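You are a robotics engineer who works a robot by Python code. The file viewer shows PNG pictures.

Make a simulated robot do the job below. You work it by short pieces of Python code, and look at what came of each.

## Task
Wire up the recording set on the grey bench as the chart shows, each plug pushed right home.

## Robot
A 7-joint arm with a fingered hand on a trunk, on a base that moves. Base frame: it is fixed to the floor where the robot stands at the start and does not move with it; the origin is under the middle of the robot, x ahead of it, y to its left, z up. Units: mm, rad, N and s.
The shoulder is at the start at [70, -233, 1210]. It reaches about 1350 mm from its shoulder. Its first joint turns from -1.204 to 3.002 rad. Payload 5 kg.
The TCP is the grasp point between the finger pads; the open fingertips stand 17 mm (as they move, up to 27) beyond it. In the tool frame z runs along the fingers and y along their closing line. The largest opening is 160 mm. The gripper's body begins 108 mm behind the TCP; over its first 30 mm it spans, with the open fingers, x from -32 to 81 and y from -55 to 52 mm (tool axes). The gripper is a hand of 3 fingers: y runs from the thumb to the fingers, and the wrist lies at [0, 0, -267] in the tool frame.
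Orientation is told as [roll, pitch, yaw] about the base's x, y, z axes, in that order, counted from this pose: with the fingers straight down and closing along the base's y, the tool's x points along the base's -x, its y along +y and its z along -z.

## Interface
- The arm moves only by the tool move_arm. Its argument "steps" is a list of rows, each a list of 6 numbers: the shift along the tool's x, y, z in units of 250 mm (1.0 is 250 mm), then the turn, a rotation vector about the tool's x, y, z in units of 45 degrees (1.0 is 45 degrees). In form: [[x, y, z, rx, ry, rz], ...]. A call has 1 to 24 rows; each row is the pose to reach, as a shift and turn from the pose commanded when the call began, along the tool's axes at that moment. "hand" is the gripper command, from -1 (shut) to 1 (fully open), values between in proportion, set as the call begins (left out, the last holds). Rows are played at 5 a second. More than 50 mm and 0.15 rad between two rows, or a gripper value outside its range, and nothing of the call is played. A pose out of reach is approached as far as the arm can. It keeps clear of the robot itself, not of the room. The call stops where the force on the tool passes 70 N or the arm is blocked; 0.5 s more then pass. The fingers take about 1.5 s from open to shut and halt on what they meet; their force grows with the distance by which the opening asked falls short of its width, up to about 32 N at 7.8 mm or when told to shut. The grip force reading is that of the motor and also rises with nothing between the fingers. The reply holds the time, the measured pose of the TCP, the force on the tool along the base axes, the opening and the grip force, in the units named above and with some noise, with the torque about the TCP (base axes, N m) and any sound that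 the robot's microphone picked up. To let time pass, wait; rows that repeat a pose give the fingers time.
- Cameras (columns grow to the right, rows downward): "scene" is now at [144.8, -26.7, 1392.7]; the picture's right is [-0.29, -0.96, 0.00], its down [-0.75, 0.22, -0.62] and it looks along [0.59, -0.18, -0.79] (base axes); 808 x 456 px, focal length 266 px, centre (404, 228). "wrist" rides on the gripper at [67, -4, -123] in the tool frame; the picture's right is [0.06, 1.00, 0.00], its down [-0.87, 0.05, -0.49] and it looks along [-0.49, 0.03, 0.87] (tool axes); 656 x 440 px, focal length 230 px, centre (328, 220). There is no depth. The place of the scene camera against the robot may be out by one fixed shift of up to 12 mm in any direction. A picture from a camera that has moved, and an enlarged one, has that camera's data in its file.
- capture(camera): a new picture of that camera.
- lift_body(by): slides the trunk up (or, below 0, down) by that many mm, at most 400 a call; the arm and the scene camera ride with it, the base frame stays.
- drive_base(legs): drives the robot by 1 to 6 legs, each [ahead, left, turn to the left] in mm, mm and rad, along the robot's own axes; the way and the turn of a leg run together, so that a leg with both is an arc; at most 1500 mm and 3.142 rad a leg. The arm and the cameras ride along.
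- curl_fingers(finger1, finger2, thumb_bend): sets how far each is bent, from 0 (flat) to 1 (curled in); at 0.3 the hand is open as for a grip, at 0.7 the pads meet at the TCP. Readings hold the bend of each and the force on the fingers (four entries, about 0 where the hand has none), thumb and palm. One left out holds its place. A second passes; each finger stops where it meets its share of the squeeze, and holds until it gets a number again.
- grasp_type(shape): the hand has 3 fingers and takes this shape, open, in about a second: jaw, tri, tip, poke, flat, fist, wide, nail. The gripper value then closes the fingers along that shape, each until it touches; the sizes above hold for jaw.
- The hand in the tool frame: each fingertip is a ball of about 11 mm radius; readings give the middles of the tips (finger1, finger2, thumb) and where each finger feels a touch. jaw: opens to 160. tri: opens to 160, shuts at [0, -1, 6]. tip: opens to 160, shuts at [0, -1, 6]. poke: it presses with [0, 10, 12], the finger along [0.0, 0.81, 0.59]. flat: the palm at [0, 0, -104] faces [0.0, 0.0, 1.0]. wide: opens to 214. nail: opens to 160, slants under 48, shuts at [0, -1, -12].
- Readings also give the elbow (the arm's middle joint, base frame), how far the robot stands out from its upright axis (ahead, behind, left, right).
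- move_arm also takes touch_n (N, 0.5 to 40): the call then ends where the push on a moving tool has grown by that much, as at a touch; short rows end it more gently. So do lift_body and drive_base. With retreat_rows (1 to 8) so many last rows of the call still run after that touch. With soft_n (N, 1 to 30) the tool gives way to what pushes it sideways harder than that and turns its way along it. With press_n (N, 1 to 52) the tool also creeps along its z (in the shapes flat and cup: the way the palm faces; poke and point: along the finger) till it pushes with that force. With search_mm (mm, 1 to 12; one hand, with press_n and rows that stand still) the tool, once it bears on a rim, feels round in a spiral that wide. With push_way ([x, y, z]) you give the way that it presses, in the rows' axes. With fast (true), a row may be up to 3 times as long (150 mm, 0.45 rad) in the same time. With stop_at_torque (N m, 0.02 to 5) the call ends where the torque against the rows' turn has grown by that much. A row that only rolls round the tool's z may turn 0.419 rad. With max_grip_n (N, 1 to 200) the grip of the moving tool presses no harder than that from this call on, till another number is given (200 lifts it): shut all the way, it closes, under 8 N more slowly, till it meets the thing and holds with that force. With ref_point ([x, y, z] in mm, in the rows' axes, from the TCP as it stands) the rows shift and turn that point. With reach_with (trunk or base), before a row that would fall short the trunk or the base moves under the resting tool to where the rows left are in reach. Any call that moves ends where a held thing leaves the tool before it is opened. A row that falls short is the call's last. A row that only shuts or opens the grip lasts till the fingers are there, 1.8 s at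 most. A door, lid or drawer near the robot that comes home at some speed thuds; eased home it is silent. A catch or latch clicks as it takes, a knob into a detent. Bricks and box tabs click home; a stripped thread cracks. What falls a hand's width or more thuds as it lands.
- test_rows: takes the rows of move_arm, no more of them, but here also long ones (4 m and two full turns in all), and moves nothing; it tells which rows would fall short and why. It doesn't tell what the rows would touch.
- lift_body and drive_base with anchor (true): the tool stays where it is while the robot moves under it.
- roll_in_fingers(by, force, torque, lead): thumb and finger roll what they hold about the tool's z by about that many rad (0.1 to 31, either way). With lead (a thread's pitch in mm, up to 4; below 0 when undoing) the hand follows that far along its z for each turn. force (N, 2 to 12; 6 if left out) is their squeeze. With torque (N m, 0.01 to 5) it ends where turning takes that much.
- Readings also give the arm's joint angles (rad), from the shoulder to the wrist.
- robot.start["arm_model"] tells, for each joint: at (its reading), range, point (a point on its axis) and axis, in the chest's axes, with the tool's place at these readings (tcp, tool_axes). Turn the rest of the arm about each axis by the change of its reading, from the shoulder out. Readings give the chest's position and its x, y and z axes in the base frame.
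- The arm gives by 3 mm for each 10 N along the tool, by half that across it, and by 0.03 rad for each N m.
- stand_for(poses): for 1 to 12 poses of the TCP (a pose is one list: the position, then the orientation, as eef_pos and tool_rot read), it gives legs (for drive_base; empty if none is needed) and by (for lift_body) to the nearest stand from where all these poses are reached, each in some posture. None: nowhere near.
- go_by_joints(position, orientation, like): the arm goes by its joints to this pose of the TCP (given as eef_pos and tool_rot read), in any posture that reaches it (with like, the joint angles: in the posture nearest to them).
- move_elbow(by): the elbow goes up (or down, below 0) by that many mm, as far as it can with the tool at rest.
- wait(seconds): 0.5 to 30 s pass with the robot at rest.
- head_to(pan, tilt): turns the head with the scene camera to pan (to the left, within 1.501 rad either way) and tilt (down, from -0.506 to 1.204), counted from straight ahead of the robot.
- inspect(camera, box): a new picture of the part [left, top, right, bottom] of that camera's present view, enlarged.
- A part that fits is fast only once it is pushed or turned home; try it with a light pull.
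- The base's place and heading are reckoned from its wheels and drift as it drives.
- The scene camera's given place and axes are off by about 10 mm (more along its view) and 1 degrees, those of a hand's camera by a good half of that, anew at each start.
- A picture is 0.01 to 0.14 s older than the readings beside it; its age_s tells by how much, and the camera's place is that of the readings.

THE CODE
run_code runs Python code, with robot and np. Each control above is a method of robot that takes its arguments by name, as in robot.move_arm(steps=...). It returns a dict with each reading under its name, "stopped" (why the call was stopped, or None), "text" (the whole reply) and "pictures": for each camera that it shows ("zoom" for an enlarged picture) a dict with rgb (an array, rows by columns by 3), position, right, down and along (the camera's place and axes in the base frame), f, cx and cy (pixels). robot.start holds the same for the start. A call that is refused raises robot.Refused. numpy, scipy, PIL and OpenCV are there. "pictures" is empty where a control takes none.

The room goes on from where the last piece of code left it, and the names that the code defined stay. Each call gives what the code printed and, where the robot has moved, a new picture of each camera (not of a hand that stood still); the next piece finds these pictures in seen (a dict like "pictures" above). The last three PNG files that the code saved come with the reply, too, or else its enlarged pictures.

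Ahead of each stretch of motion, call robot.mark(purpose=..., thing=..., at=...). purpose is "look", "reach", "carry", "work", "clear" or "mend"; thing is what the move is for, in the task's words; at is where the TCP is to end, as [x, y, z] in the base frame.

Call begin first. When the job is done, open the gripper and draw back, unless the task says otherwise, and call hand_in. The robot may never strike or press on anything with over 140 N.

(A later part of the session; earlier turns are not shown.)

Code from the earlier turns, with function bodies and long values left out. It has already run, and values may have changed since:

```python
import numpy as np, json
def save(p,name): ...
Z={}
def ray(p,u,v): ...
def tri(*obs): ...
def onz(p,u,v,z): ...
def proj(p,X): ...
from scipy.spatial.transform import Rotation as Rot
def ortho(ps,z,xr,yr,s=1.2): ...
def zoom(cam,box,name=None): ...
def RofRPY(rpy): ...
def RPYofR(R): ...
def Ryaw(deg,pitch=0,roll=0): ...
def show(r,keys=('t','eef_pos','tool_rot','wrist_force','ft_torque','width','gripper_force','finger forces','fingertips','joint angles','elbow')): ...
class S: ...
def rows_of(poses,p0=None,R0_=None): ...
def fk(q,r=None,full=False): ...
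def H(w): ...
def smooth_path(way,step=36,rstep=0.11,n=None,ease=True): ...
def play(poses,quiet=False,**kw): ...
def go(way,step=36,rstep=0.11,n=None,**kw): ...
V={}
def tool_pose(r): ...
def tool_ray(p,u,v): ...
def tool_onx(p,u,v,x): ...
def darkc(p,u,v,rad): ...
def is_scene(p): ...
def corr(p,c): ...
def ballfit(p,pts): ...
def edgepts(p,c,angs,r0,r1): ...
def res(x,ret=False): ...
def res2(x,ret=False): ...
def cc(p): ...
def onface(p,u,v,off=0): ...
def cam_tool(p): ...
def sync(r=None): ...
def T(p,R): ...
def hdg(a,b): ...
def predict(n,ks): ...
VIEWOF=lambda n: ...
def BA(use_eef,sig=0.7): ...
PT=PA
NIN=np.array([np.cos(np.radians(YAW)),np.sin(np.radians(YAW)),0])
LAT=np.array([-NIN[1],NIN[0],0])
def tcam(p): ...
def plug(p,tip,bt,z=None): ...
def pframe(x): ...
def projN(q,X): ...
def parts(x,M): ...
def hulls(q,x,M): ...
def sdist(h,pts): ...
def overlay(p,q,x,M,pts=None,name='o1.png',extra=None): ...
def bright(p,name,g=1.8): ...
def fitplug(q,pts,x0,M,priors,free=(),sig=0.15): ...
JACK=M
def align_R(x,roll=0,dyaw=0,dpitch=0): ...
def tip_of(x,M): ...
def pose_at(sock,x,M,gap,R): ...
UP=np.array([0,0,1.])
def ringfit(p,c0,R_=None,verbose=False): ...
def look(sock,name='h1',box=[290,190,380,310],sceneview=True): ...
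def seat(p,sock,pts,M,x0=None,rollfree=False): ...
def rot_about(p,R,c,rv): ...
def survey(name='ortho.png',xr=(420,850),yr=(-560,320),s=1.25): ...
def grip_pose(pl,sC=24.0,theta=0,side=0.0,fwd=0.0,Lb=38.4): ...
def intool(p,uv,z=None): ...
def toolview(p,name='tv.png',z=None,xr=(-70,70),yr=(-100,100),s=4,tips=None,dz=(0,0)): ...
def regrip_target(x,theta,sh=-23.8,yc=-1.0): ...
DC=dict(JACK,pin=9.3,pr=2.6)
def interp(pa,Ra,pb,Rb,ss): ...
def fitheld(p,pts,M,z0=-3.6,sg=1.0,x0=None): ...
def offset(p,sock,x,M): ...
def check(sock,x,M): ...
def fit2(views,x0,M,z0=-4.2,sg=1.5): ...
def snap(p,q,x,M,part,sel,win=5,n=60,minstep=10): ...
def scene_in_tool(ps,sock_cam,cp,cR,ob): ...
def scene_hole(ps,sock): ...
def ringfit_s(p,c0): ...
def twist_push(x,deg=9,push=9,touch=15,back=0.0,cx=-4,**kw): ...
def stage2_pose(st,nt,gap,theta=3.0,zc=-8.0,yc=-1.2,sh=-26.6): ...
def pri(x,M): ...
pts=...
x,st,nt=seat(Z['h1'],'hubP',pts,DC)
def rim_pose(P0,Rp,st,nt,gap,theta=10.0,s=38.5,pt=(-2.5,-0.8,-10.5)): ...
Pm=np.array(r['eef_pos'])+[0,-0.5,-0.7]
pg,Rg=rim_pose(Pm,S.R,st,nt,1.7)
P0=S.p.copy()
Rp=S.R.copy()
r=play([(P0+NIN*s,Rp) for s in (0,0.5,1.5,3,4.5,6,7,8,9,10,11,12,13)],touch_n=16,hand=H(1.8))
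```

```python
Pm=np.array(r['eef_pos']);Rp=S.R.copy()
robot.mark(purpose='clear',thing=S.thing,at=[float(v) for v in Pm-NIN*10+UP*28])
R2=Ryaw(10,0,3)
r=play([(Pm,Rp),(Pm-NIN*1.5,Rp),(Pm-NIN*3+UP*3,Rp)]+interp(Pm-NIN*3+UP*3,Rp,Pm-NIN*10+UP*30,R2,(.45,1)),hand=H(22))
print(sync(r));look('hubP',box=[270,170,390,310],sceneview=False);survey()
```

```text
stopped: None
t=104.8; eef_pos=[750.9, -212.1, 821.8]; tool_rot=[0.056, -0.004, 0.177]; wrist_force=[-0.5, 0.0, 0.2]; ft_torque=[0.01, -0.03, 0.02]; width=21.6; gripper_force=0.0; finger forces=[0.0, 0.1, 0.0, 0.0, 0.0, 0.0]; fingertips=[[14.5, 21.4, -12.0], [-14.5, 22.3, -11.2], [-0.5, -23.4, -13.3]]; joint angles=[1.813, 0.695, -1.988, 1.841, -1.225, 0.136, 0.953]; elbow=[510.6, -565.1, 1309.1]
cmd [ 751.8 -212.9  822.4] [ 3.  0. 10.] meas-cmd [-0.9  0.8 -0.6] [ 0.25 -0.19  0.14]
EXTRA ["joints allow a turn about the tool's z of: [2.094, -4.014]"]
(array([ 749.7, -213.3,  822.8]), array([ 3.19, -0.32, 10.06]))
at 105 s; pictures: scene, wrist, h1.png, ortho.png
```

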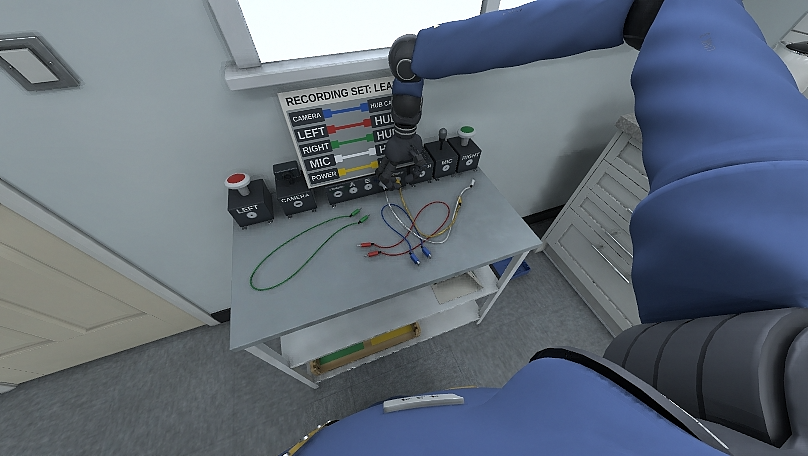

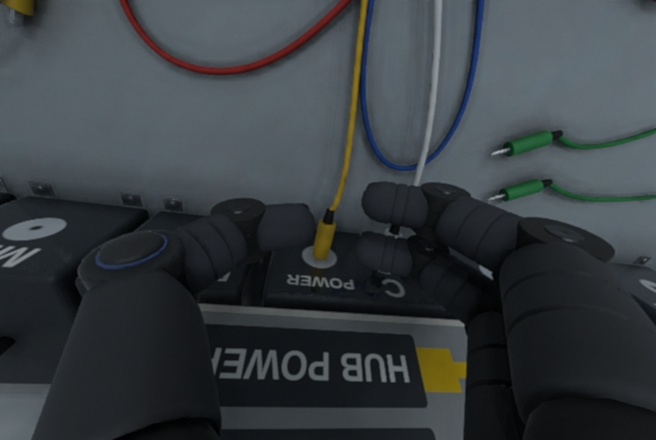

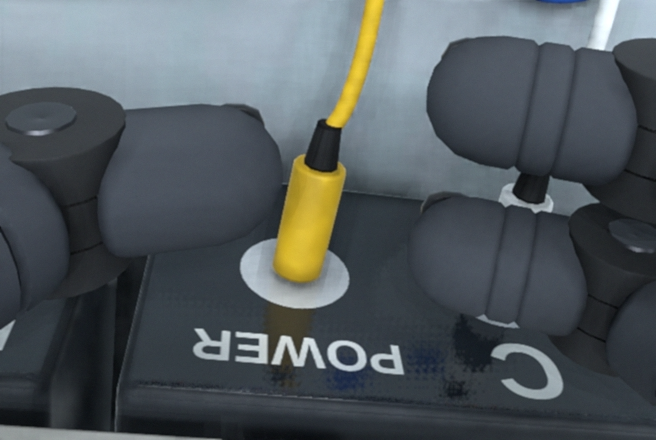

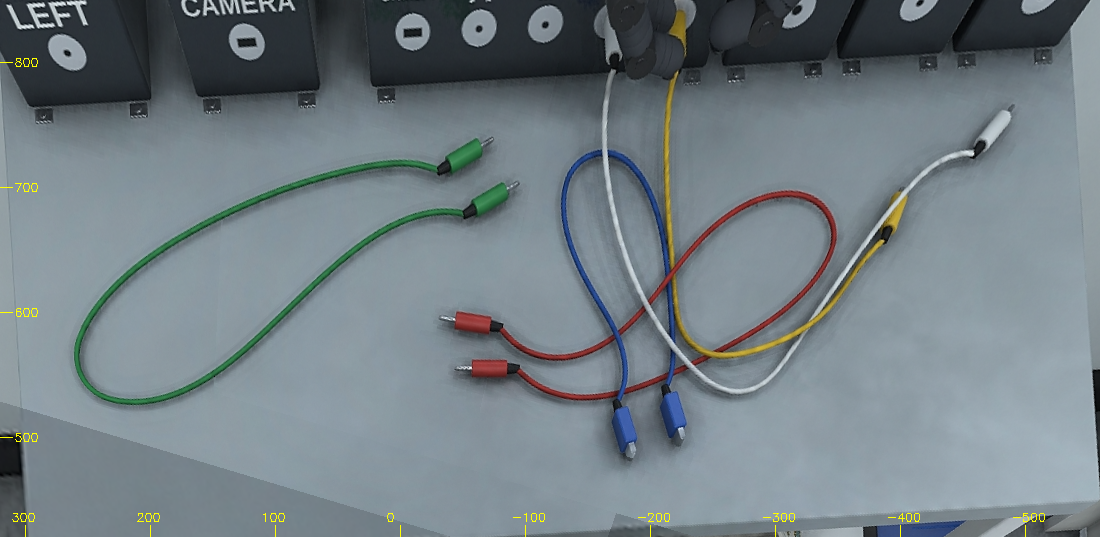

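```python
pts=dict(body=[(297,283),(279,275),(316,279),(274,260),(283,215),(292,165),(346,172),(335,220),(323,262),(299,155),(341,162)],boot=[(305,160),(316,125),(322,119),(340,140)])
x,st,nt=seat(Z['h1'],'hubP',pts,DC)
qq=tcam(V['v1'])
for n,uv,xx in (('f1M',(568,232),27),('f1D',(450,189),27),('thM',(130,248),14),('thD',(237,209),13)):
    o,d=ray(qq,*uv);print(n,(o+d*(xx-o[0])/d[0]).round(1))
sc=cc(robot.capture(camera='scene')['pictures']['scene']);c=proj(sc,[735,-455,766]);zoom('scene',[c[0]-25,c[1]-16,c[0]+25,c[1]+26],'g1s')
```

```text
ring pts 75 inliers 75 rms 0.041
socket in tool [-45.9  -8.5  19.3] shoulder [-45.   -8.1  19.3] angles [ 8.1 -1.5] axis [ 6.5 -0. ] GAP 0.94 cost 9.1
f1M [ 27.   71.4 -54.3]
f1D [ 27.   48.5 -20.3]
thM [ 14.  -71.  -55.5]
thD [ 13.  -47.4 -22.8]
at 105 s; pictures: o1.png, g1s.png
```

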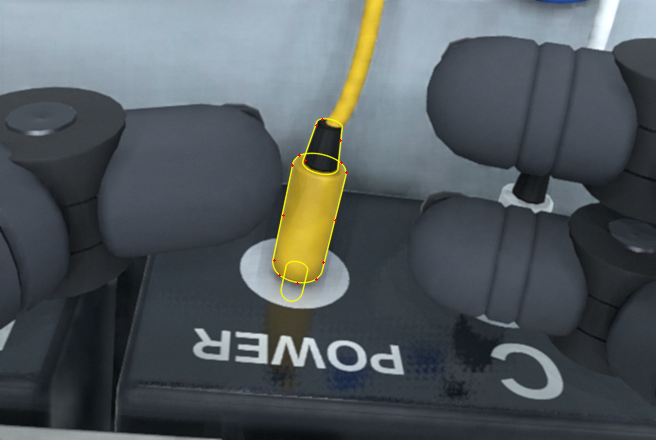

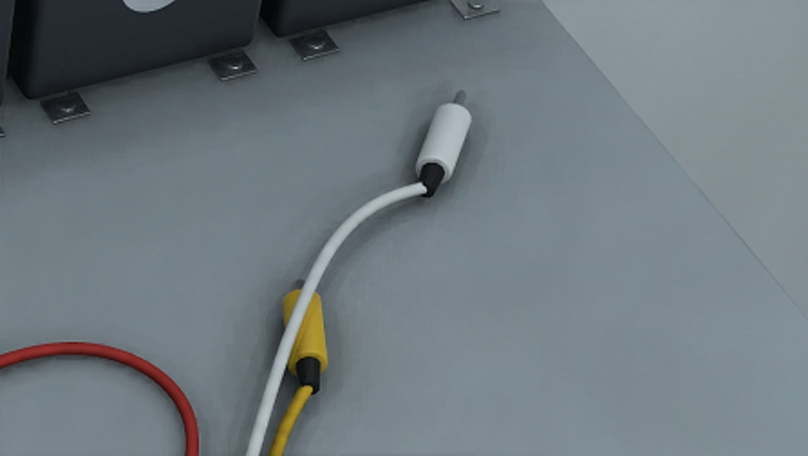

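```python
zoom('wrist',[292,200,352,278],'h2');qw=tcam(Z['h2'])
def seat_auto(p,sock,x0,M,sel=None,win=5):
    sk=ringfit(p,PT[sock],verbose=True);cp,cR=cam_tool(p);st=cR.T@(sk-cp);nt=cR.T@NIN;q=tcam(p);x=x0.copy()
    def pri(x,M):
        c,u,n,w=pframe(x);t=((st-c)@nt)/(u@nt);return list((c+u*t-st)/0.2)+[(x[4]-np.arcsin(nt[2]))/.05]+([x[5]/.1] if len(x)>5 else [])
    for w_ in (win,3):
        pw=dict(body=snap(p,q,x,M,'body',sel or [(0,0,656,440)],n=70,win=w_))
        x,_,c=fitplug(q,pw,x,M,pri)
    print('shoulder',x[:3].round(1),'angles',np.degrees(x[3:]).round(1),'axis',np.degrees([np.arctan2(-nt[1],-nt[0]),np.arcsin(nt[2])]).round(1),'GAP',round((st-x[:3])@nt,2),'n',len(pw['body']),'cost',round(c,1));overlay(p,q,x,M,pw)
    return x,st,nt
x,st,nt=seat_auto(Z['h2'],'hubP',x,DC);bright(Z['h2'],'h2.png',1.6)
w2=plug(Z['g1s'],(462,91),(428,192));y2=plug(Z['g1s'],(299,280),(310,390))
```

```text
ring pts 75 inliers 75 rms 0.038
shoulder [-45.6  -8.1  19.7] angles [ 8.3 -2.5] axis [ 6.5 -0. ] GAP 0.77 n 63 cost 8.0
tip [ 766.  -490.7  766. ] boot [ 725.  -458.7  766. ] len 52.0 hdg -38.0
tip [ 700.2 -402.4  766. ] boot [ 656.1 -386.3  766. ] len 46.9 hdg -20.1
at 105 s; pictures: o1.png, h2.png
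```

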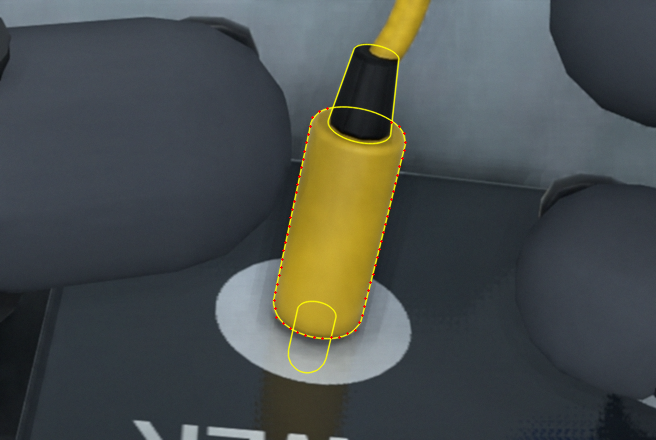

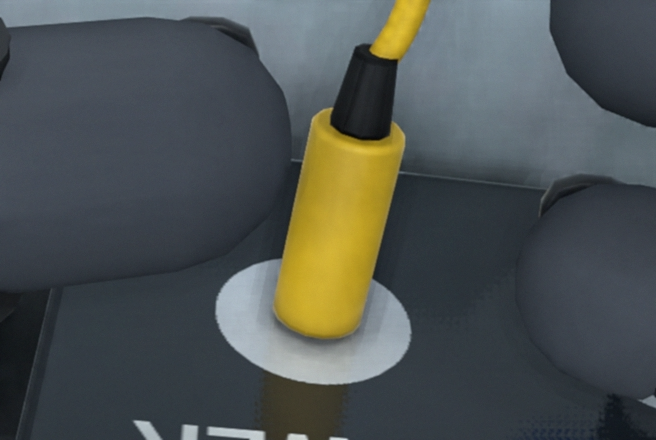

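```python
def mid_pose(pl,yaw,want=(-10.0,-1.0),Lb=38.4):
    """TCP place that puts the plug body's middle at 'want' in the tool"""
    a,b=pl;u=(a-b)/np.linalg.norm(a-b);m=b+(Lb-14.2)*u;R=Ryaw(yaw)
    return m-R@np.array([want[0],want[1],0]),R
G,Rg=mid_pose(w2,-18,(-6,-1));print(G)
S.thing='white lead plug'
robot.mark(purpose='reach',thing=S.thing,at=[float(G[0]),float(G[1]),760])
sync()
r=go([T([733,-290,828],Ryaw(0)),T([731,-420,815],Ryaw(-14)),T([G[0],G[1],790],Rg)],step=32,hand=H(30))
print(sync(r));zoom('wrist',[215,100,465,290],'g1');bright(Z['g1'],'g1.png',1.5);toolview(Z['g1'])
sc=cc(robot.capture(camera='scene')['pictures']['scene']);c=proj(sc,(PT['hubC']+PT['hubP'])/2);zoom('scene',[c[0]-14,c[1]-7,c[0]+18,c[1]+12],'g1s');bright(Z['g1s'],'g1s.png',1.3)
```

```text
[ 738.67991986 -470.78439622  766.        ]
stopped: None
t=107.2; eef_pos=[739.7, -469.0, 790.3]; tool_rot=[0.002, 0.002, -0.307]; wrist_force=[-0.5, 0.4, 0.4]; ft_torque=[0.03, 0.01, -0.01]; width=28.1; gripper_force=0.2; finger forces=[0.1, 0.0, 0.0, 0.0, 0.1, 0.0]; fingertips=[[14.1, 24.5, -12.3], [-15.4, 25.8, -11.9], [-0.1, -26.7, -12.8]]; joint angles=[1.836, 0.998, -2.084, 1.744, -1.264, 0.086, 1.03]; elbow=[394.2, -688.5, 1282.6]
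cmd [ 740.8 -470.4  789.6] [ -0.32   0.19 -18.06] meas-cmd [-1.1  1.4  0.7] [ 0.39 -0.21  0.47]
EXTRA ["joints allow a turn about the tool's z of: [1.92, -4.014]"]
(array([ 740.1, -469.4,  789.8]), array([  0.05,  -0.03, -17.58]))
at 107 s; pictures: scene, wrist, g1.png, tv.png, g1s.png
```

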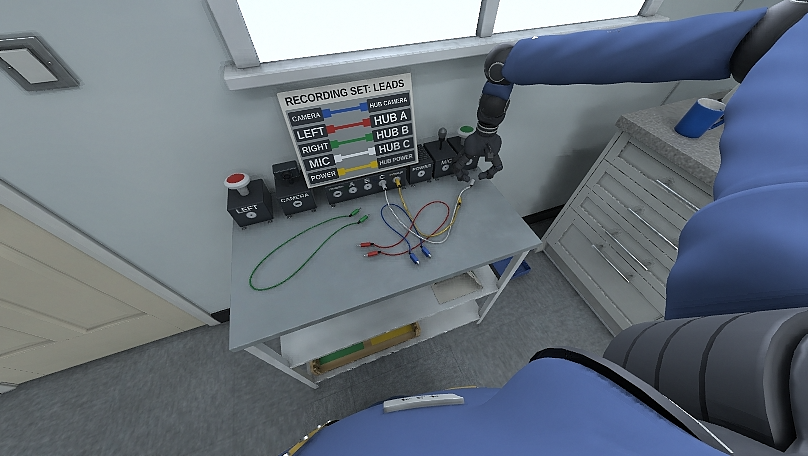

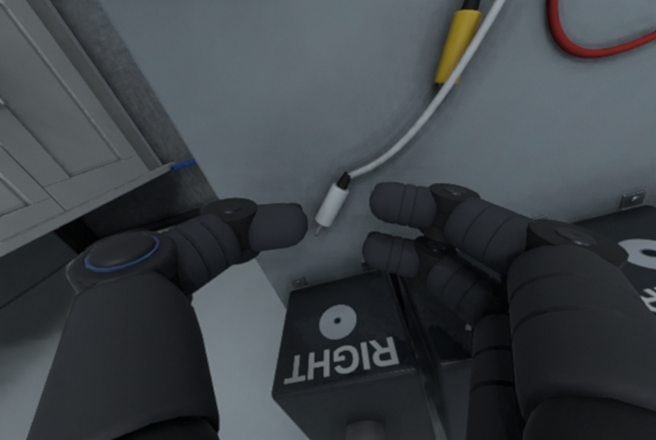

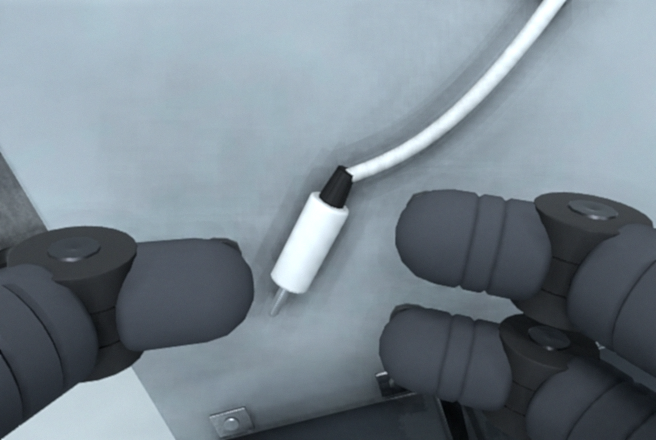

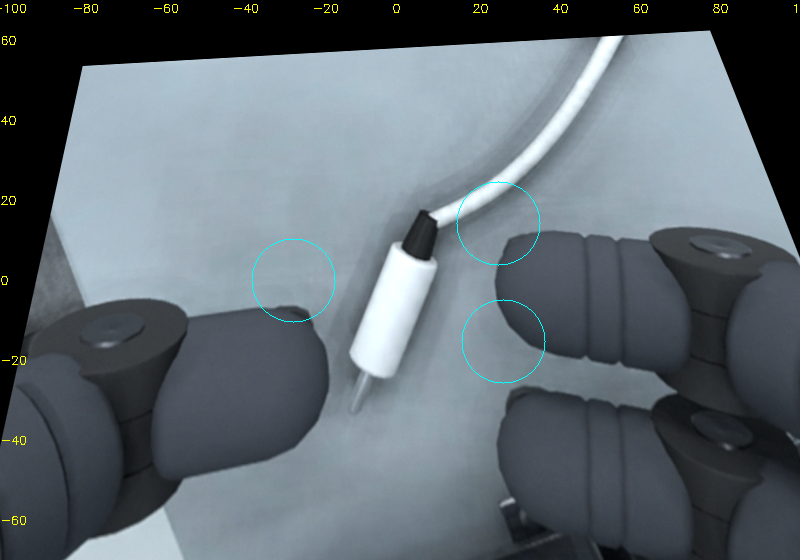

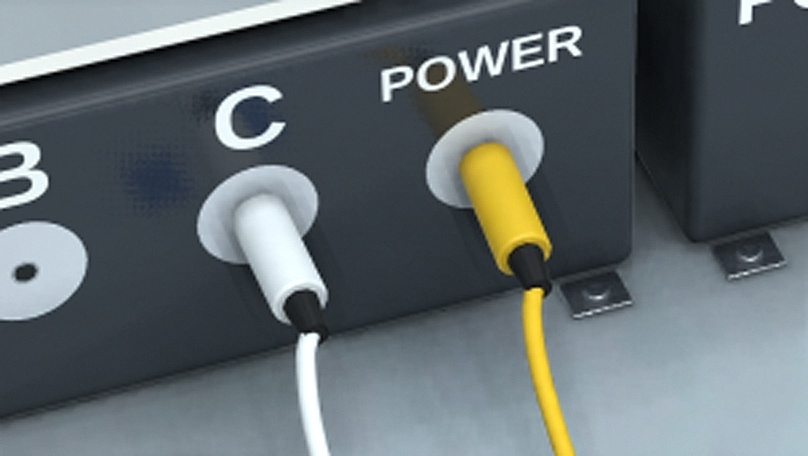

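```python
g=Z['g1'];w2=plug(g,(272,316),(345,171))
def descend(p,R,z0=None):
    P0=S.p.copy();R0_=S.R.copy();zs=[z for z in (786,780,774,769,765.5,763,761.5,760.2,759,758,757) if z<P0[2]-2]
    n=max(2,len(zs)-6);ss=[min(1,(i+1)/n) for i in range(len(zs))]
    poses=[(np.r_[pp[:2],z],RR_) for (pp,RR_),z in zip(interp(P0,R0_,np.array(p),R,ss),zs)]
    return play(poses,touch_n=2.5)
G,Rg=mid_pose(w2,-19,(-9.0,0.5));pg,Rg2=T(G,Rg);print(pg-S.p)
r=descend(pg,Ryaw(-19.4))
r=play([(S.p-UP*0.6,S.R)]*6,hand=-1,max_grip_n=5,press_n=3)
print(sync(r));zoom('wrist',[285,165,395,290],'h1');bright(Z['h1'],'h1.png',1.5)
```

```text
tip [ 766.4 -490.2  766. ] boot [ 725.7 -458.   766. ] len 51.9 hdg -38.3
[ -4.06061019  -1.11597762 -23.82583623]
stopped: stopped in row 10: the force on the tool changed by as much as was asked; the commanded pose now lies on the row's line, as far along as the tool got
t=109.8; eef_pos=[737.1, -470.3, 761.9]; tool_rot=[0.003, -0.002, -0.335]; wrist_force=[0.0, -0.6, 1.6]; ft_torque=[0.04, 0.04, 0.01]; width=30.3; gripper_force=0.0; finger forces=[0.0, 0.0, 0.0, 0.0, 0.0, 0.0]; fingertips=[[14.1, 24.5, -12.3], [-15.4, 25.8, -11.9], [-0.1, -26.7, -12.8]]; joint angles=[1.791, 1.004, -2.08, 1.74, -1.23, 0.056, 1.051]; elbow=[394.6, -689.9, 1266.8]
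cmd [ 737.1 -470.3  761.9] [  0.17  -0.11 -19.19] meas-cmd [0. 0. 0.] [0. 0. 0.]
EXTRA ["joints allow a turn about the tool's z of: [1.92, -4.014]", "stopped in row 10: the force on the tool changed by as much as was asked; the commanded pose now lies on the row's line, as far along as the tool got"]
stopped: None
t=112.2; eef_pos=[735.3, -471.1, 762.6]; tool_rot=[0.003, -0.002, -0.335]; wrist_force=[0.2, -1.0, 2.9]; ft_torque=[-0.02, 0.07, 0.0]; width=2.3; gripper_force=4.7; finger forces=[0.0, 3.3, 0.0, 0.0, 6.0, 0.0]; fingertips=[[14.8, 10.2, -11.9], [-15.3, 6.6, -10.7], [0.0, -18.6, -13.2]]; joint angles=[1.791, 1.005, -2.079, 1.742, -1.232, 0.054, 1.052]; elbow=[390.5, -690.3, 1266.8]
cmd [ 735.3 -471.1  762.6] [  0.17  -0.11 -19.19] meas-cmd [0. 0. 0.] [0. 0. 0.]
EXTRA ['mean force: [0.54, 0.49, 3.04]', 'touch: [-, [-14.4, -0.7, -5.4], [-2.7, -9.8, -6.0]]', "joints allow a turn about the tool's z of: [1.92, -4.014]"]
(array([ 736.2, -470.9,  761.9]), array([  0.16,  -0.24, -19.05]))
at 112 s; pictures: scene, wrist, h1.png
```

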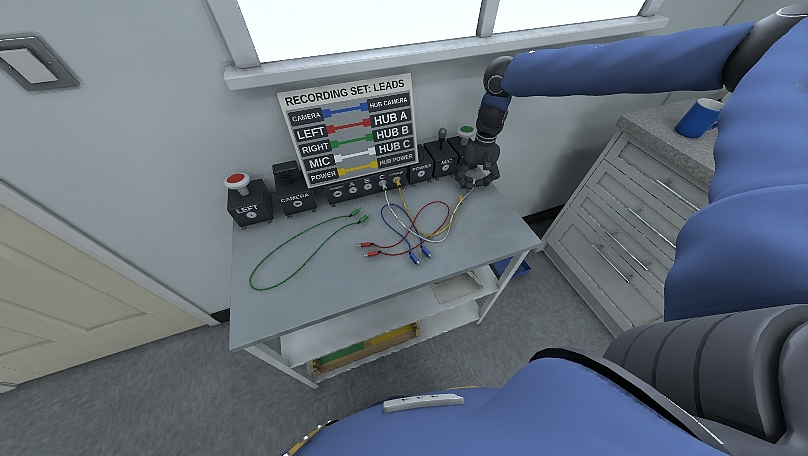

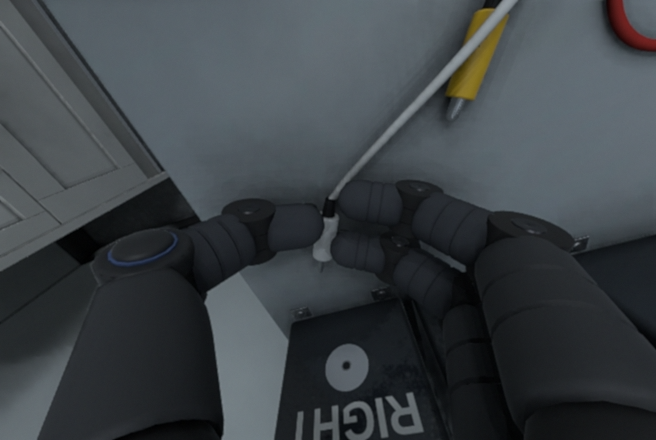

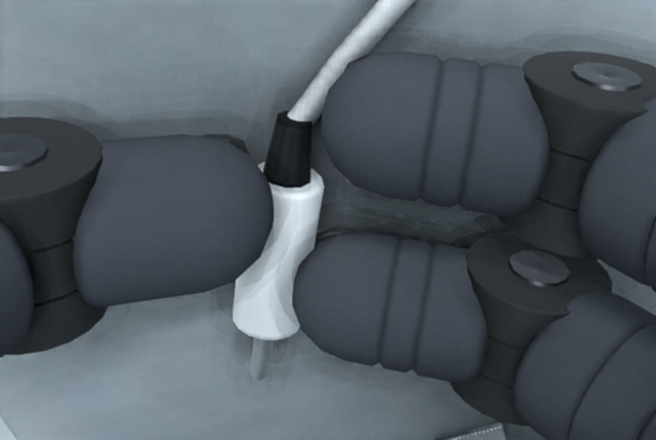

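```python
P0=S.p.copy();R0_=S.R.copy()
robot.mark(purpose='carry',thing=S.thing,at=[760,-398,798])
ds=([0,0,0],[0,0,2],[0,0,8],[0,3,17],[1,12,27],[3,26,34],[5,38,37],[6,44,38])
Rs_=[R for _,R in interp(P0,R0_,P0,Ryaw(0),(0,0,0,.1,.35,.65,.9,1))]
r=play([(P0+d,R) for d,R in zip(ds,Rs_)],hand=-1,max_grip_n=14)
print(sync(r));zoom('wrist',[305,190,365,275],'h1');bright(Z['h1'],'h1.png',1.6)
```

```text
stopped: None
t=114.2; eef_pos=[742.8, -426.0, 799.0]; tool_rot=[-0.003, 0.001, -0.001]; wrist_force=[-0.9, 0.4, -0.2]; ft_torque=[0.02, 0.01, -0.05]; width=0.0; gripper_force=14.2; finger forces=[2.9, 9.3, 0.0, 0.0, 14.2, 0.0]; fingertips=[[15.4, 7.0, -12.5], [-15.0, 8.5, -10.7], [0.5, -18.6, -13.7]]; joint angles=[1.847, 0.949, -2.079, 1.78, -1.264, 0.089, 0.805]; elbow=[414.6, -668.6, 1288.4]
cmd [ 741.3 -427.1  800.6] [-0.  0.  0.] meas-cmd [ 1.5  1.1 -1.6] [-0.17  0.06 -0.06]
EXTRA ['touch: [[9.1, 0.1, -2.9], [-10.8, 0.2, -3.7], [-4.4, -9.5, -3.8]]', "joints allow a turn about the tool's z of: [2.269, -3.84]"]
(array([ 742. , -426.2,  797.8]), array([-0.04, -0.08,  0.03]))
at 114 s; pictures: scene, wrist, h1.png
```

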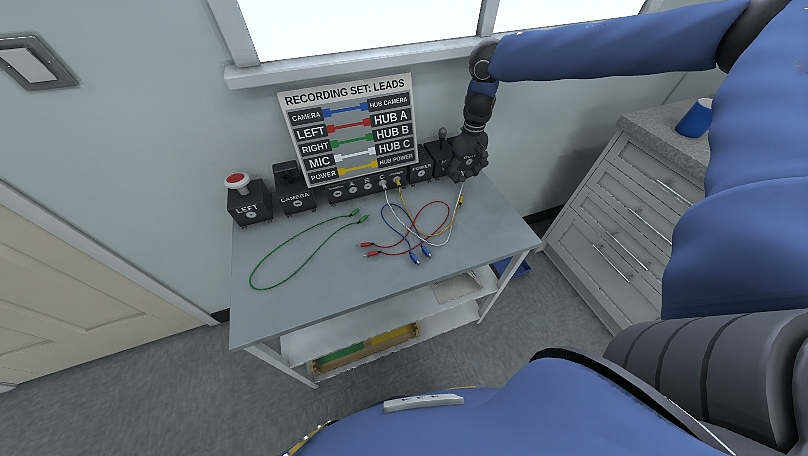

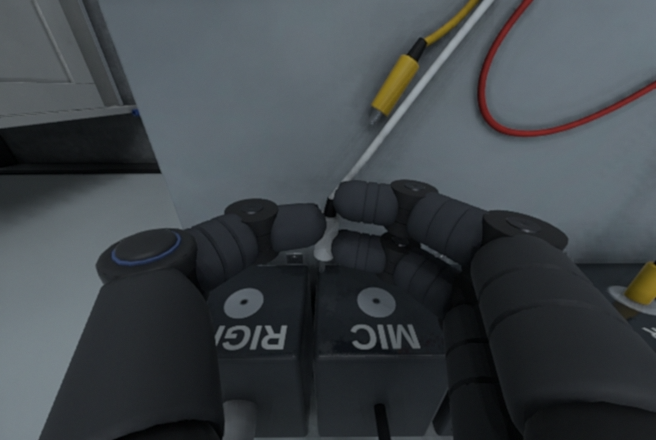

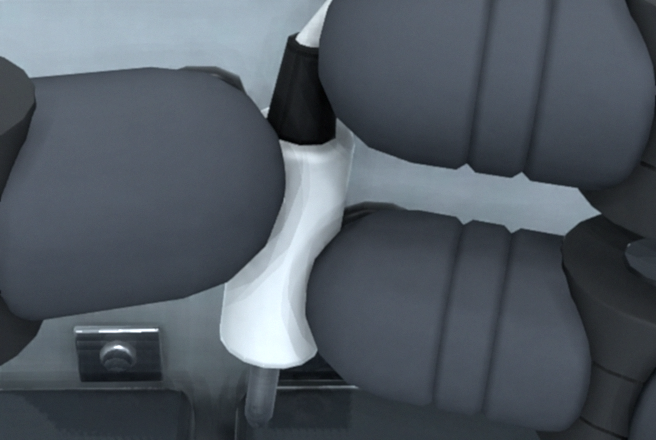

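```python
pts=dict(body=[(225,290),(220,335),(235,356),(272,368),(305,362),(353,150),(348,195),(345,122),(265,110)],pin=[(251,380),(246,410),(277,380),(273,410),(257,428)],boot=[(288,42),(270,115),(294,34),(304,144),(335,125)])
XP=fitheld(Z['h1'],pts,JACK,z0=-3.2,sg=0.7,x0=np.r_[-26,-7,-3,0.13,0.0])
zoom('wrist',[596,255,656,325],'h2');bright(Z['h2'],'h2.png',1.6)
```

```text
shoulder [-26.4  -6.   -4.3] angles [ 4.3 -1.9] tip [-39.7  -7.   -4.7] cost 7.0
at 114 s; pictures: o1.png, h2.png
```

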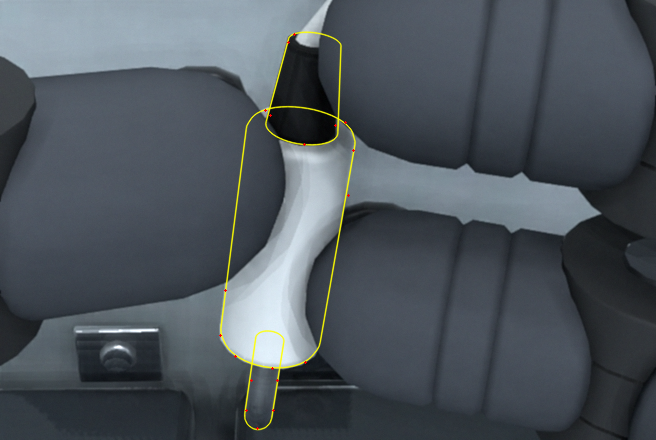

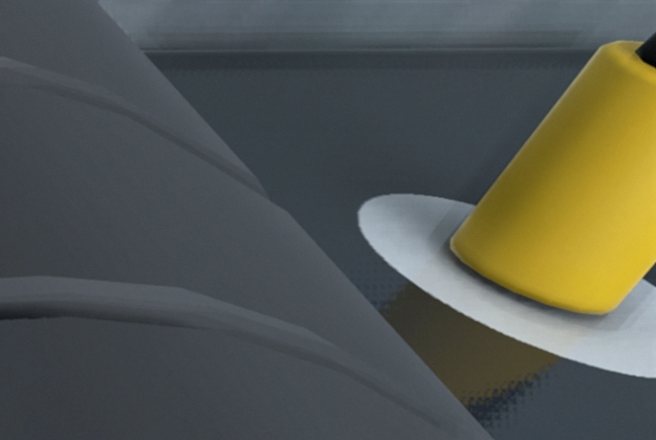

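```python
def world_guess(p,sock,gap=0,roll=False):
    cp,cR=cam_tool(p);nt=cR.T@NIN;x=np.r_[cR.T@(PT[sock]-NIN*gap-cp),np.arctan2(-nt[1],-nt[0]),np.arcsin(nt[2])]
    return np.r_[x,0] if roll else x
Ri=align_R(XP)
pp,_=pose_at(PT['MIC'],XP,JACK,8,Ri);print(pp,np.degrees(RPYofR(Ri)))
robot.mark(purpose='carry',thing=S.thing,at=[float(v) for v in pp])
r=go([T(pp-NIN*8+[0,-6,0],Ri),T(pp,Ri)],step=12)
print(sync(r))
def check(sock,x,M):
    look(sock);sk,d=offset(Z['h1'],sock,x,M);cp,cR=cam_tool(Z['h1']);overlay(Z['h1'],tcam(Z['h1']),x,M)
    try:
        qs=scene_in_tool(Z['h1s'],sk,cp,cR,scene_hole(Z['h1s'],sock));overlay(Z['h1s'],qs,x,M,name='o2.png',extra=[scene_hole(Z['h1s'],sock)])
    except Exception as e: print(e);qs=None
    return sk,d,qs
sk,d,qs=check('MIC',XP,JACK)
```

```text
[ 759.2867667  -393.2542617   798.72920818] [0.14188926 1.89666518 7.81502958]
stopped: None
t=115.7; eef_pos=[758.7, -393.9, 799.7]; tool_rot=[0.003, 0.036, 0.135]; wrist_force=[0.0, -0.8, -0.8]; ft_torque=[0.0, -0.03, 0.0]; width=0.0; gripper_force=13.7; finger forces=[3.0, 9.3, 0.0, 0.1, 14.3, 0.0]; fingertips=[[15.4, 7.0, -12.5], [-15.0, 8.5, -10.7], [0.5, -18.6, -13.7]]; joint angles=[1.831, 0.873, -2.068, 1.73, -1.278, 0.136, 0.698]; elbow=[448.1, -644.0, 1293.6]
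cmd [ 758.6 -394.2  801.5] [0.19 1.98 7.78] meas-cmd [ 0.1  0.3 -1.8] [-0.03  0.08 -0.05]
EXTRA ['touch: [[8.8, -0.5, -2.4], [-11.9, 0.6, -4.3], [-4.0, -10.9, -4.1]]', "joints allow a turn about the tool's z of: [2.269, -3.665]"]
(array([ 760.3, -394.1,  798.7]), array([0.18, 2.01, 7.64]))
ring pts 86 inliers 86 rms 0.062
socket - tip: in, left, up [7.43 1.   1.34] plug axis left, up (deg) [-0.2 -0.1]
at 116 s; pictures: scene, wrist, h1s.png, o1.png, o2.png
```

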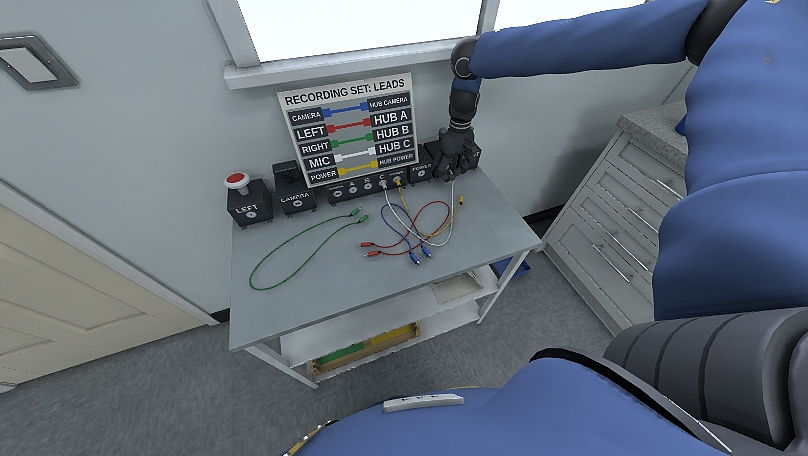

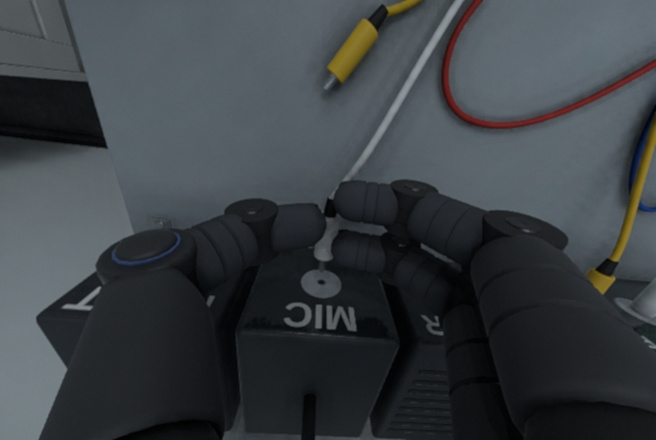

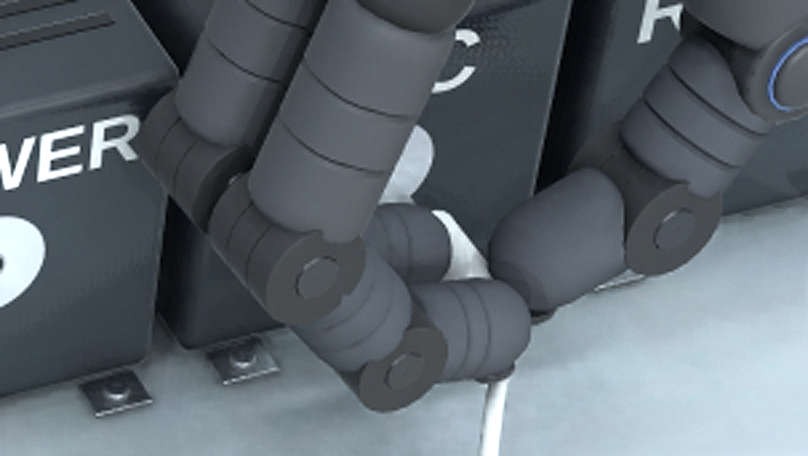

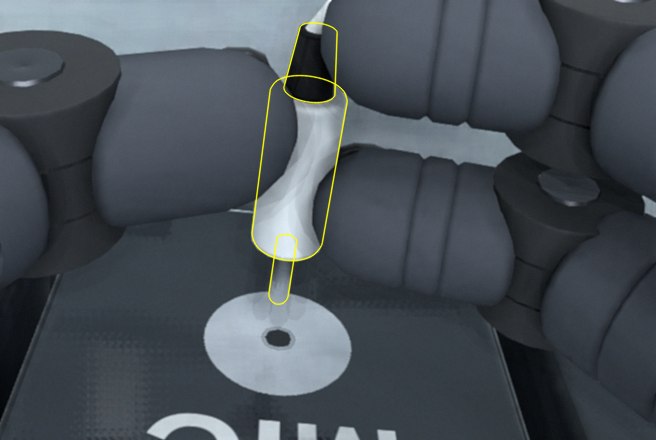

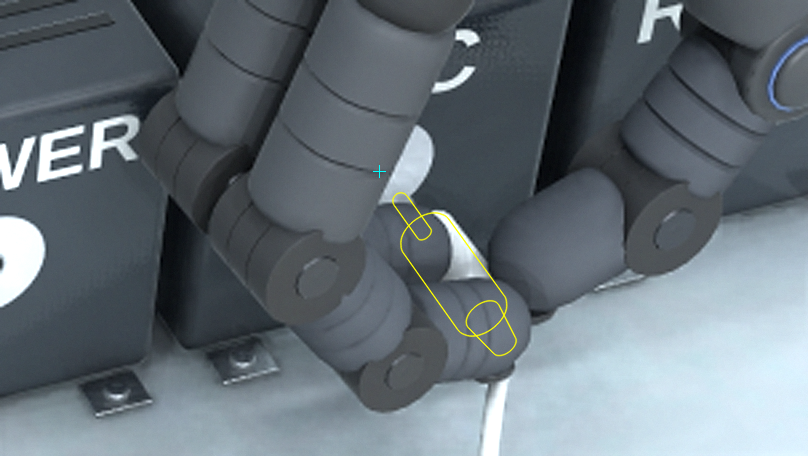

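```python
def insert(din,dl,du,pin,first=5.0,t1=6,t2=13,extra=4.5,**kw):
    P0=S.p+LAT*dl+UP*du;Rp=S.R.copy()
    robot.mark(purpose='work',thing=S.thing,at=[float(v) for v in P0+NIN*(din+pin)])
    ss=[s for s in (din-5,din-3) if s>0.5]+list(np.arange(din-1.5,din+first+.01,1.3))
    r=play([(P0+NIN*s,Rp) for s in ss],touch_n=t1)
    if r['stopped'] or not t2: return r
    return play([(P0+NIN*s,Rp) for s in np.arange(ss[-1]+1.3,din+pin+extra+.01,1.3)],touch_n=t2,**kw)
r=insert(7.4,1.0,1.5,13.3)
print(sync(r));look('MIC')
```

```text
stopped: None
t=117.6; eef_pos=[770.9, -392.8, 799.7]; tool_rot=[0.004, 0.037, 0.133]; wrist_force=[-2.1, -0.1, -1.8]; ft_torque=[-0.04, 0.04, -0.01]; width=0.0; gripper_force=13.8; finger forces=[2.7, 8.2, 0.0, 0.0, 15.0, 0.1]; fingertips=[[15.4, 7.0, -12.5], [-15.0, 8.5, -10.7], [0.0, -17.2, -11.8]]; joint angles=[1.826, 0.855, -2.065, 1.698, -1.279, 0.147, 0.686]; elbow=[455.0, -635.5, 1292.4]
cmd [ 770.9 -392.4  803. ] [0.19 1.98 7.78] meas-cmd [-0.  -0.4 -3.3] [ 0.02  0.15 -0.16]
EXTRA ['touch: [[8.2, 0.4, -2.4], [-11.1, 0.0, -4.0], [-5.0, -10.0, -3.8]]', "joints allow a turn about the tool's z of: [2.269, -3.665]"]
stopped: None
t=119.9; eef_pos=[780.8, -391.9, 800.6]; tool_rot=[0.003, 0.038, 0.13]; wrist_force=[-9.0, -1.8, -0.4]; ft_torque=[-0.01, 0.0, -0.09]; width=0.0; gripper_force=14.2; finger forces=[5.1, 7.7, 0.0, 0.0, 15.4, 0.0]; fingertips=[[15.4, 7.0, -12.5], [-14.9, 8.0, -9.8], [0.4, -18.0, -12.5]]; joint angles=[1.827, 0.836, -2.077, 1.67, -1.269, 0.161, 0.677]; elbow=[462.8, -624.6, 1295.7]
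cmd [ 782.6 -391.7  803. ] [0.19 1.98 7.78] meas-cmd [-1.8 -0.2 -2.4] [-0.04  0.2  -0.33]
EXTRA ['touch: [[9.7, -0.3, -2.8], [-10.7, -0.5, -3.0], [-5.0, -10.8, -2.7]]', "joints allow a turn about the tool's z of: [2.269, -3.665]"]
(array([ 780.3, -391.3,  798.9]), array([0.27, 2.04, 7.47]))
at 120 s; pictures: scene, wrist, h1.png, h1s.png
```

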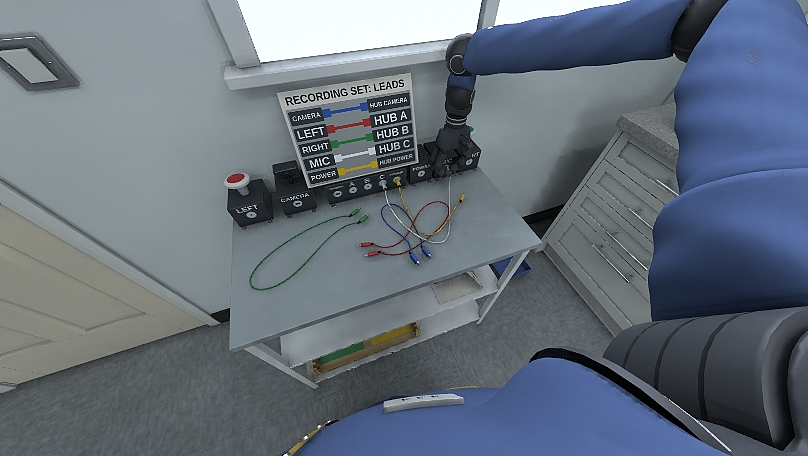

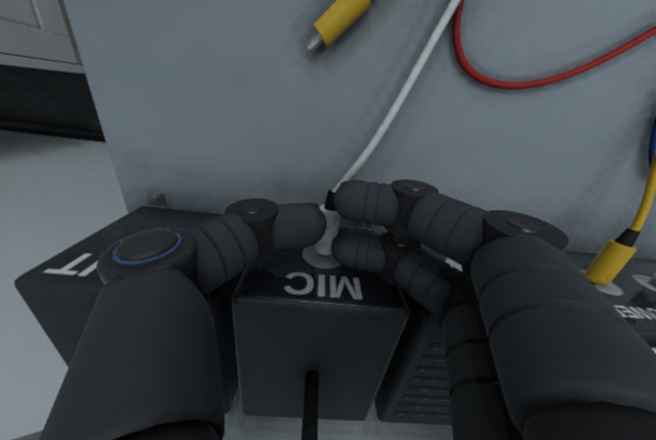

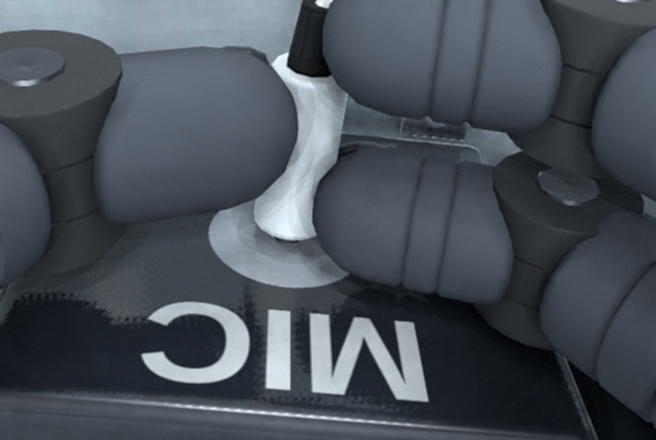

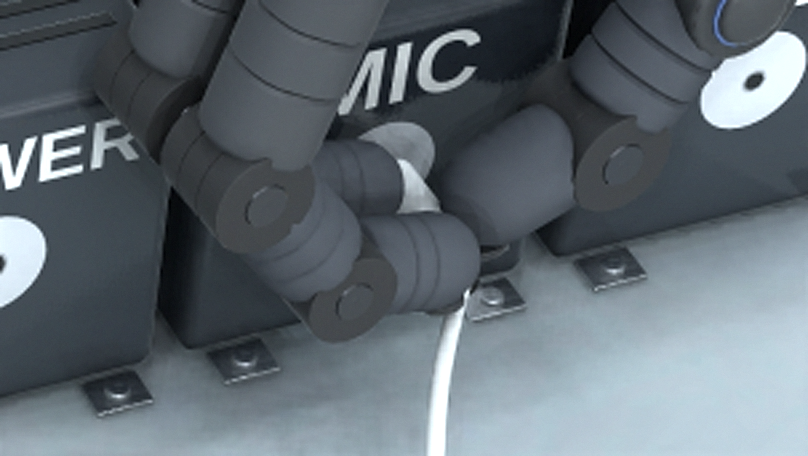

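```python
pts=dict(body=[(286,240.5),(265,234),(310,238),(255,218),(256,200),(346,105),(340,135),(274,62)],boot=[(287,60),(301,10),(310,77)])
x,st,nt=seat(Z['h1'],'MIC',pts,JACK);gap=float((st-x[:3])@nt)
def rim_push(st,nt,gap,theta=10.0,s=39.0,pt=(-2.5,-1.2,-10.5),wid=4.6,touch=17,relax=None,roll=0,over=6.5,wopen=16,dopush=True):
    r=S.last;F=np.array(r['wrist_force']);Pm=S.p+NIN*min(0,F@NIN)*0.3 if relax is None else relax
    pg,Rg=rim_pose(Pm,S.R,st,nt,gap,theta,s,pt)
    if roll: pg,Rg=rot_about(pg,Rg,pg+Rg@np.array(pt),np.radians(roll)*NIN)
    robot.mark(purpose='work',thing=S.thing,at=[float(v) for v in pg+NIN*(gap+3)])
    r=play([(Pm,S.R)]*2+interp(Pm,S.R,pg,Rg,(.3,.7,1)),hand=H(wopen),max_grip_n=200)
    if not dopush: return r
    return play([(pg+NIN*a,Rg) for a in [0,0,0.8]+list(np.arange(2.2,s-36+gap+over,1.4))],hand=H(wid),touch_n=touch)
r=rim_push(st,nt,gap)
print(sync(r));look('MIC')
```

```text
ring pts 48 inliers 42 rms 0.027
socket in tool [-25.6  -6.   -4.4] shoulder [-22.5  -5.8  -4.2] angles [ 4.2 -2.6] axis [ 3.9 -2.1] GAP 3.1 cost 2.0
stopped: None
t=121.3; eef_pos=[759.4, -395.8, 793.5]; tool_rot=[0.005, 0.035, 0.243]; wrist_force=[-0.6, 0.0, -0.2]; ft_torque=[-0.03, 0.04, 0.02]; width=15.9; gripper_force=0.1; finger forces=[0.0, 0.0, 0.0, 0.0, 0.1, 0.0]; fingertips=[[14.7, 18.4, -12.5], [-15.3, 19.3, -10.9], [0.0, -21.1, -13.3]]; joint angles=[1.831, 0.869, -2.086, 1.723, -1.262, 0.136, 0.586]; elbow=[450.5, -640.3, 1294.6]
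cmd [ 761.1 -396.6  796. ] [ 0.4   1.94 13.86] meas-cmd [-1.7  0.8 -2.5] [-0.12  0.03  0.07]
EXTRA ["joints allow a turn about the tool's z of: [2.443, -3.665]"]
stopped: None
t=124.2; eef_pos=[767.8, -396.9, 793.5]; tool_rot=[0.007, 0.035, 0.239]; wrist_force=[-16.2, -1.4, 2.0]; ft_torque=[-0.05, -0.06, -0.02]; width=2.4; gripper_force=0.6; finger forces=[0.0, 1.9, 0.0, 0.1, 15.5, 0.0]; fingertips=[[14.6, 11.2, -11.8], [-14.9, 10.7, -11.4], [0.6, -12.9, -14.2]]; joint angles=[1.824, 0.855, -2.082, 1.695, -1.264, 0.145, 0.576]; elbow=[456.4, -634.8, 1293.8]
cmd [ 773.1 -395.9  796. ] [ 0.4   1.94 13.86] meas-cmd [-5.3 -1.  -2.5] [-0.01  0.06 -0.17]
EXTRA ['touch: [-, [-13.3, 3.2, -8.8], [-7.0, -5.7, -4.9]]', "joints allow a turn about the tool's z of: [2.443, -3.665]"]
(array([ 769.3, -395.5,  793.4]), array([ 0.37,  2.03, 13.71]))
at 124 s; pictures: scene, wrist, o1.png, h1.png, h1s.png
```

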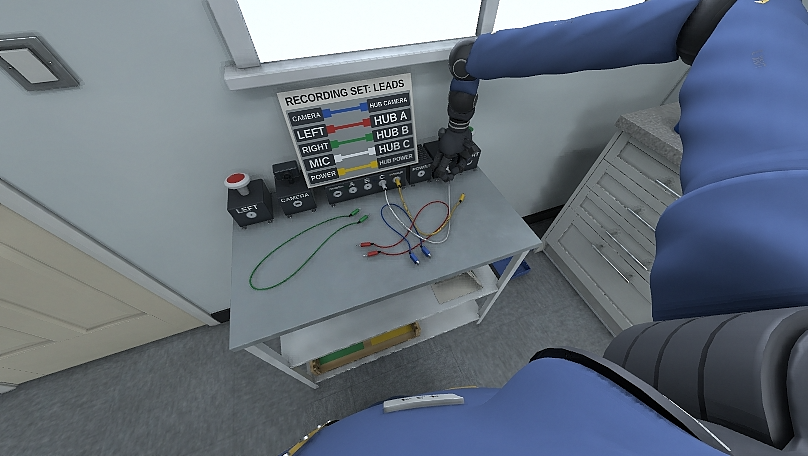

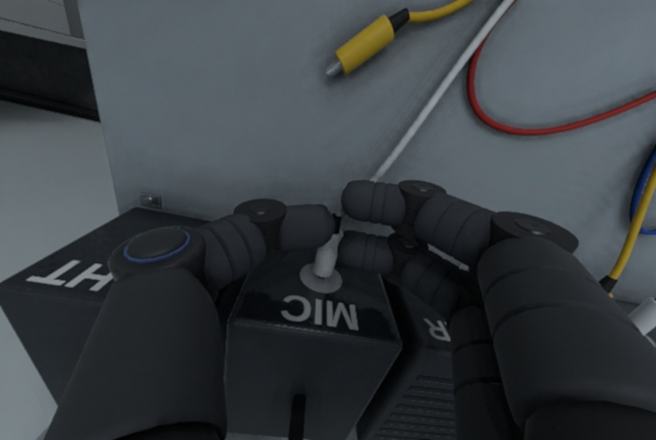

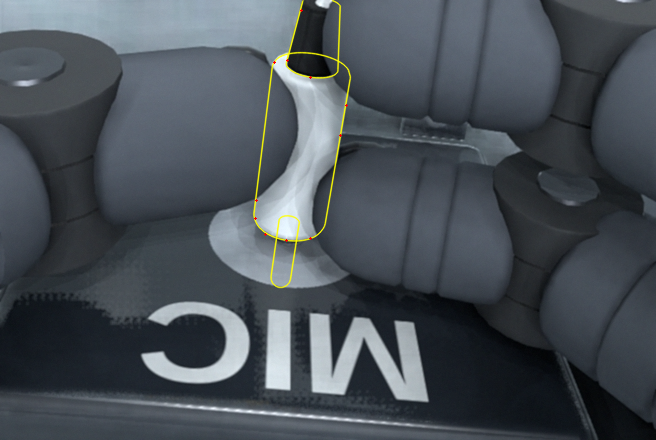

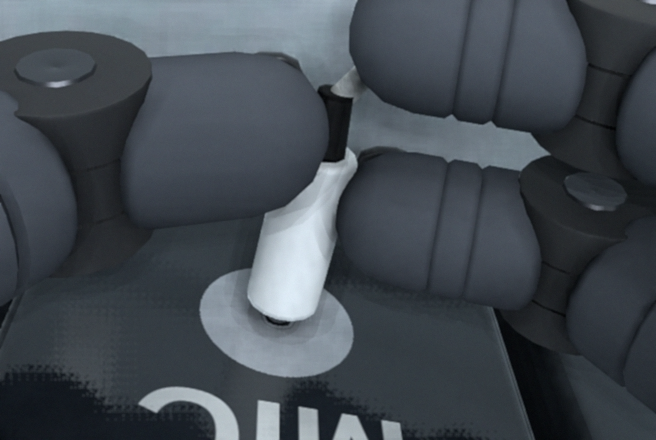

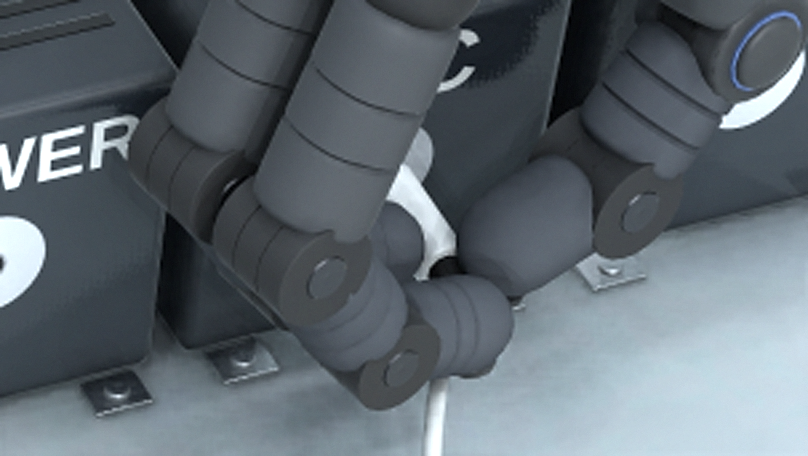

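```python
pts=dict(body=[(280,321),(256,311),(305,318),(248,295),(256,250),(263,220),(357,160),(330,255),(318,305),(350,150)],boot=[(319,92),(327,85),(352,110),(345,155),(335,162)])
x,st,nt=seat(Z['h1'],'MIC',pts,JACK)
x,st,nt=seat_auto(Z['h1'],'MIC',x,JACK,sel=[(240,222,335,330),(345,148,362,172)],win=3)
```

```text
ring pts 75 inliers 74 rms 0.057
socket in tool [-37.5  -6.9 -11.1] shoulder [-34.   -6.6 -10.7] angles [ 9.8 -6. ] axis [10.2 -2.1] GAP 3.58 cost 8.8
ring pts 75 inliers 74 rms 0.057
shoulder [-33.5  -6.4 -10.9] angles [ 9.4 -3.9] axis [10.2 -2.1] GAP 4.07 n 37 cost 3.4
at 124 s; pictures: o1.png
```

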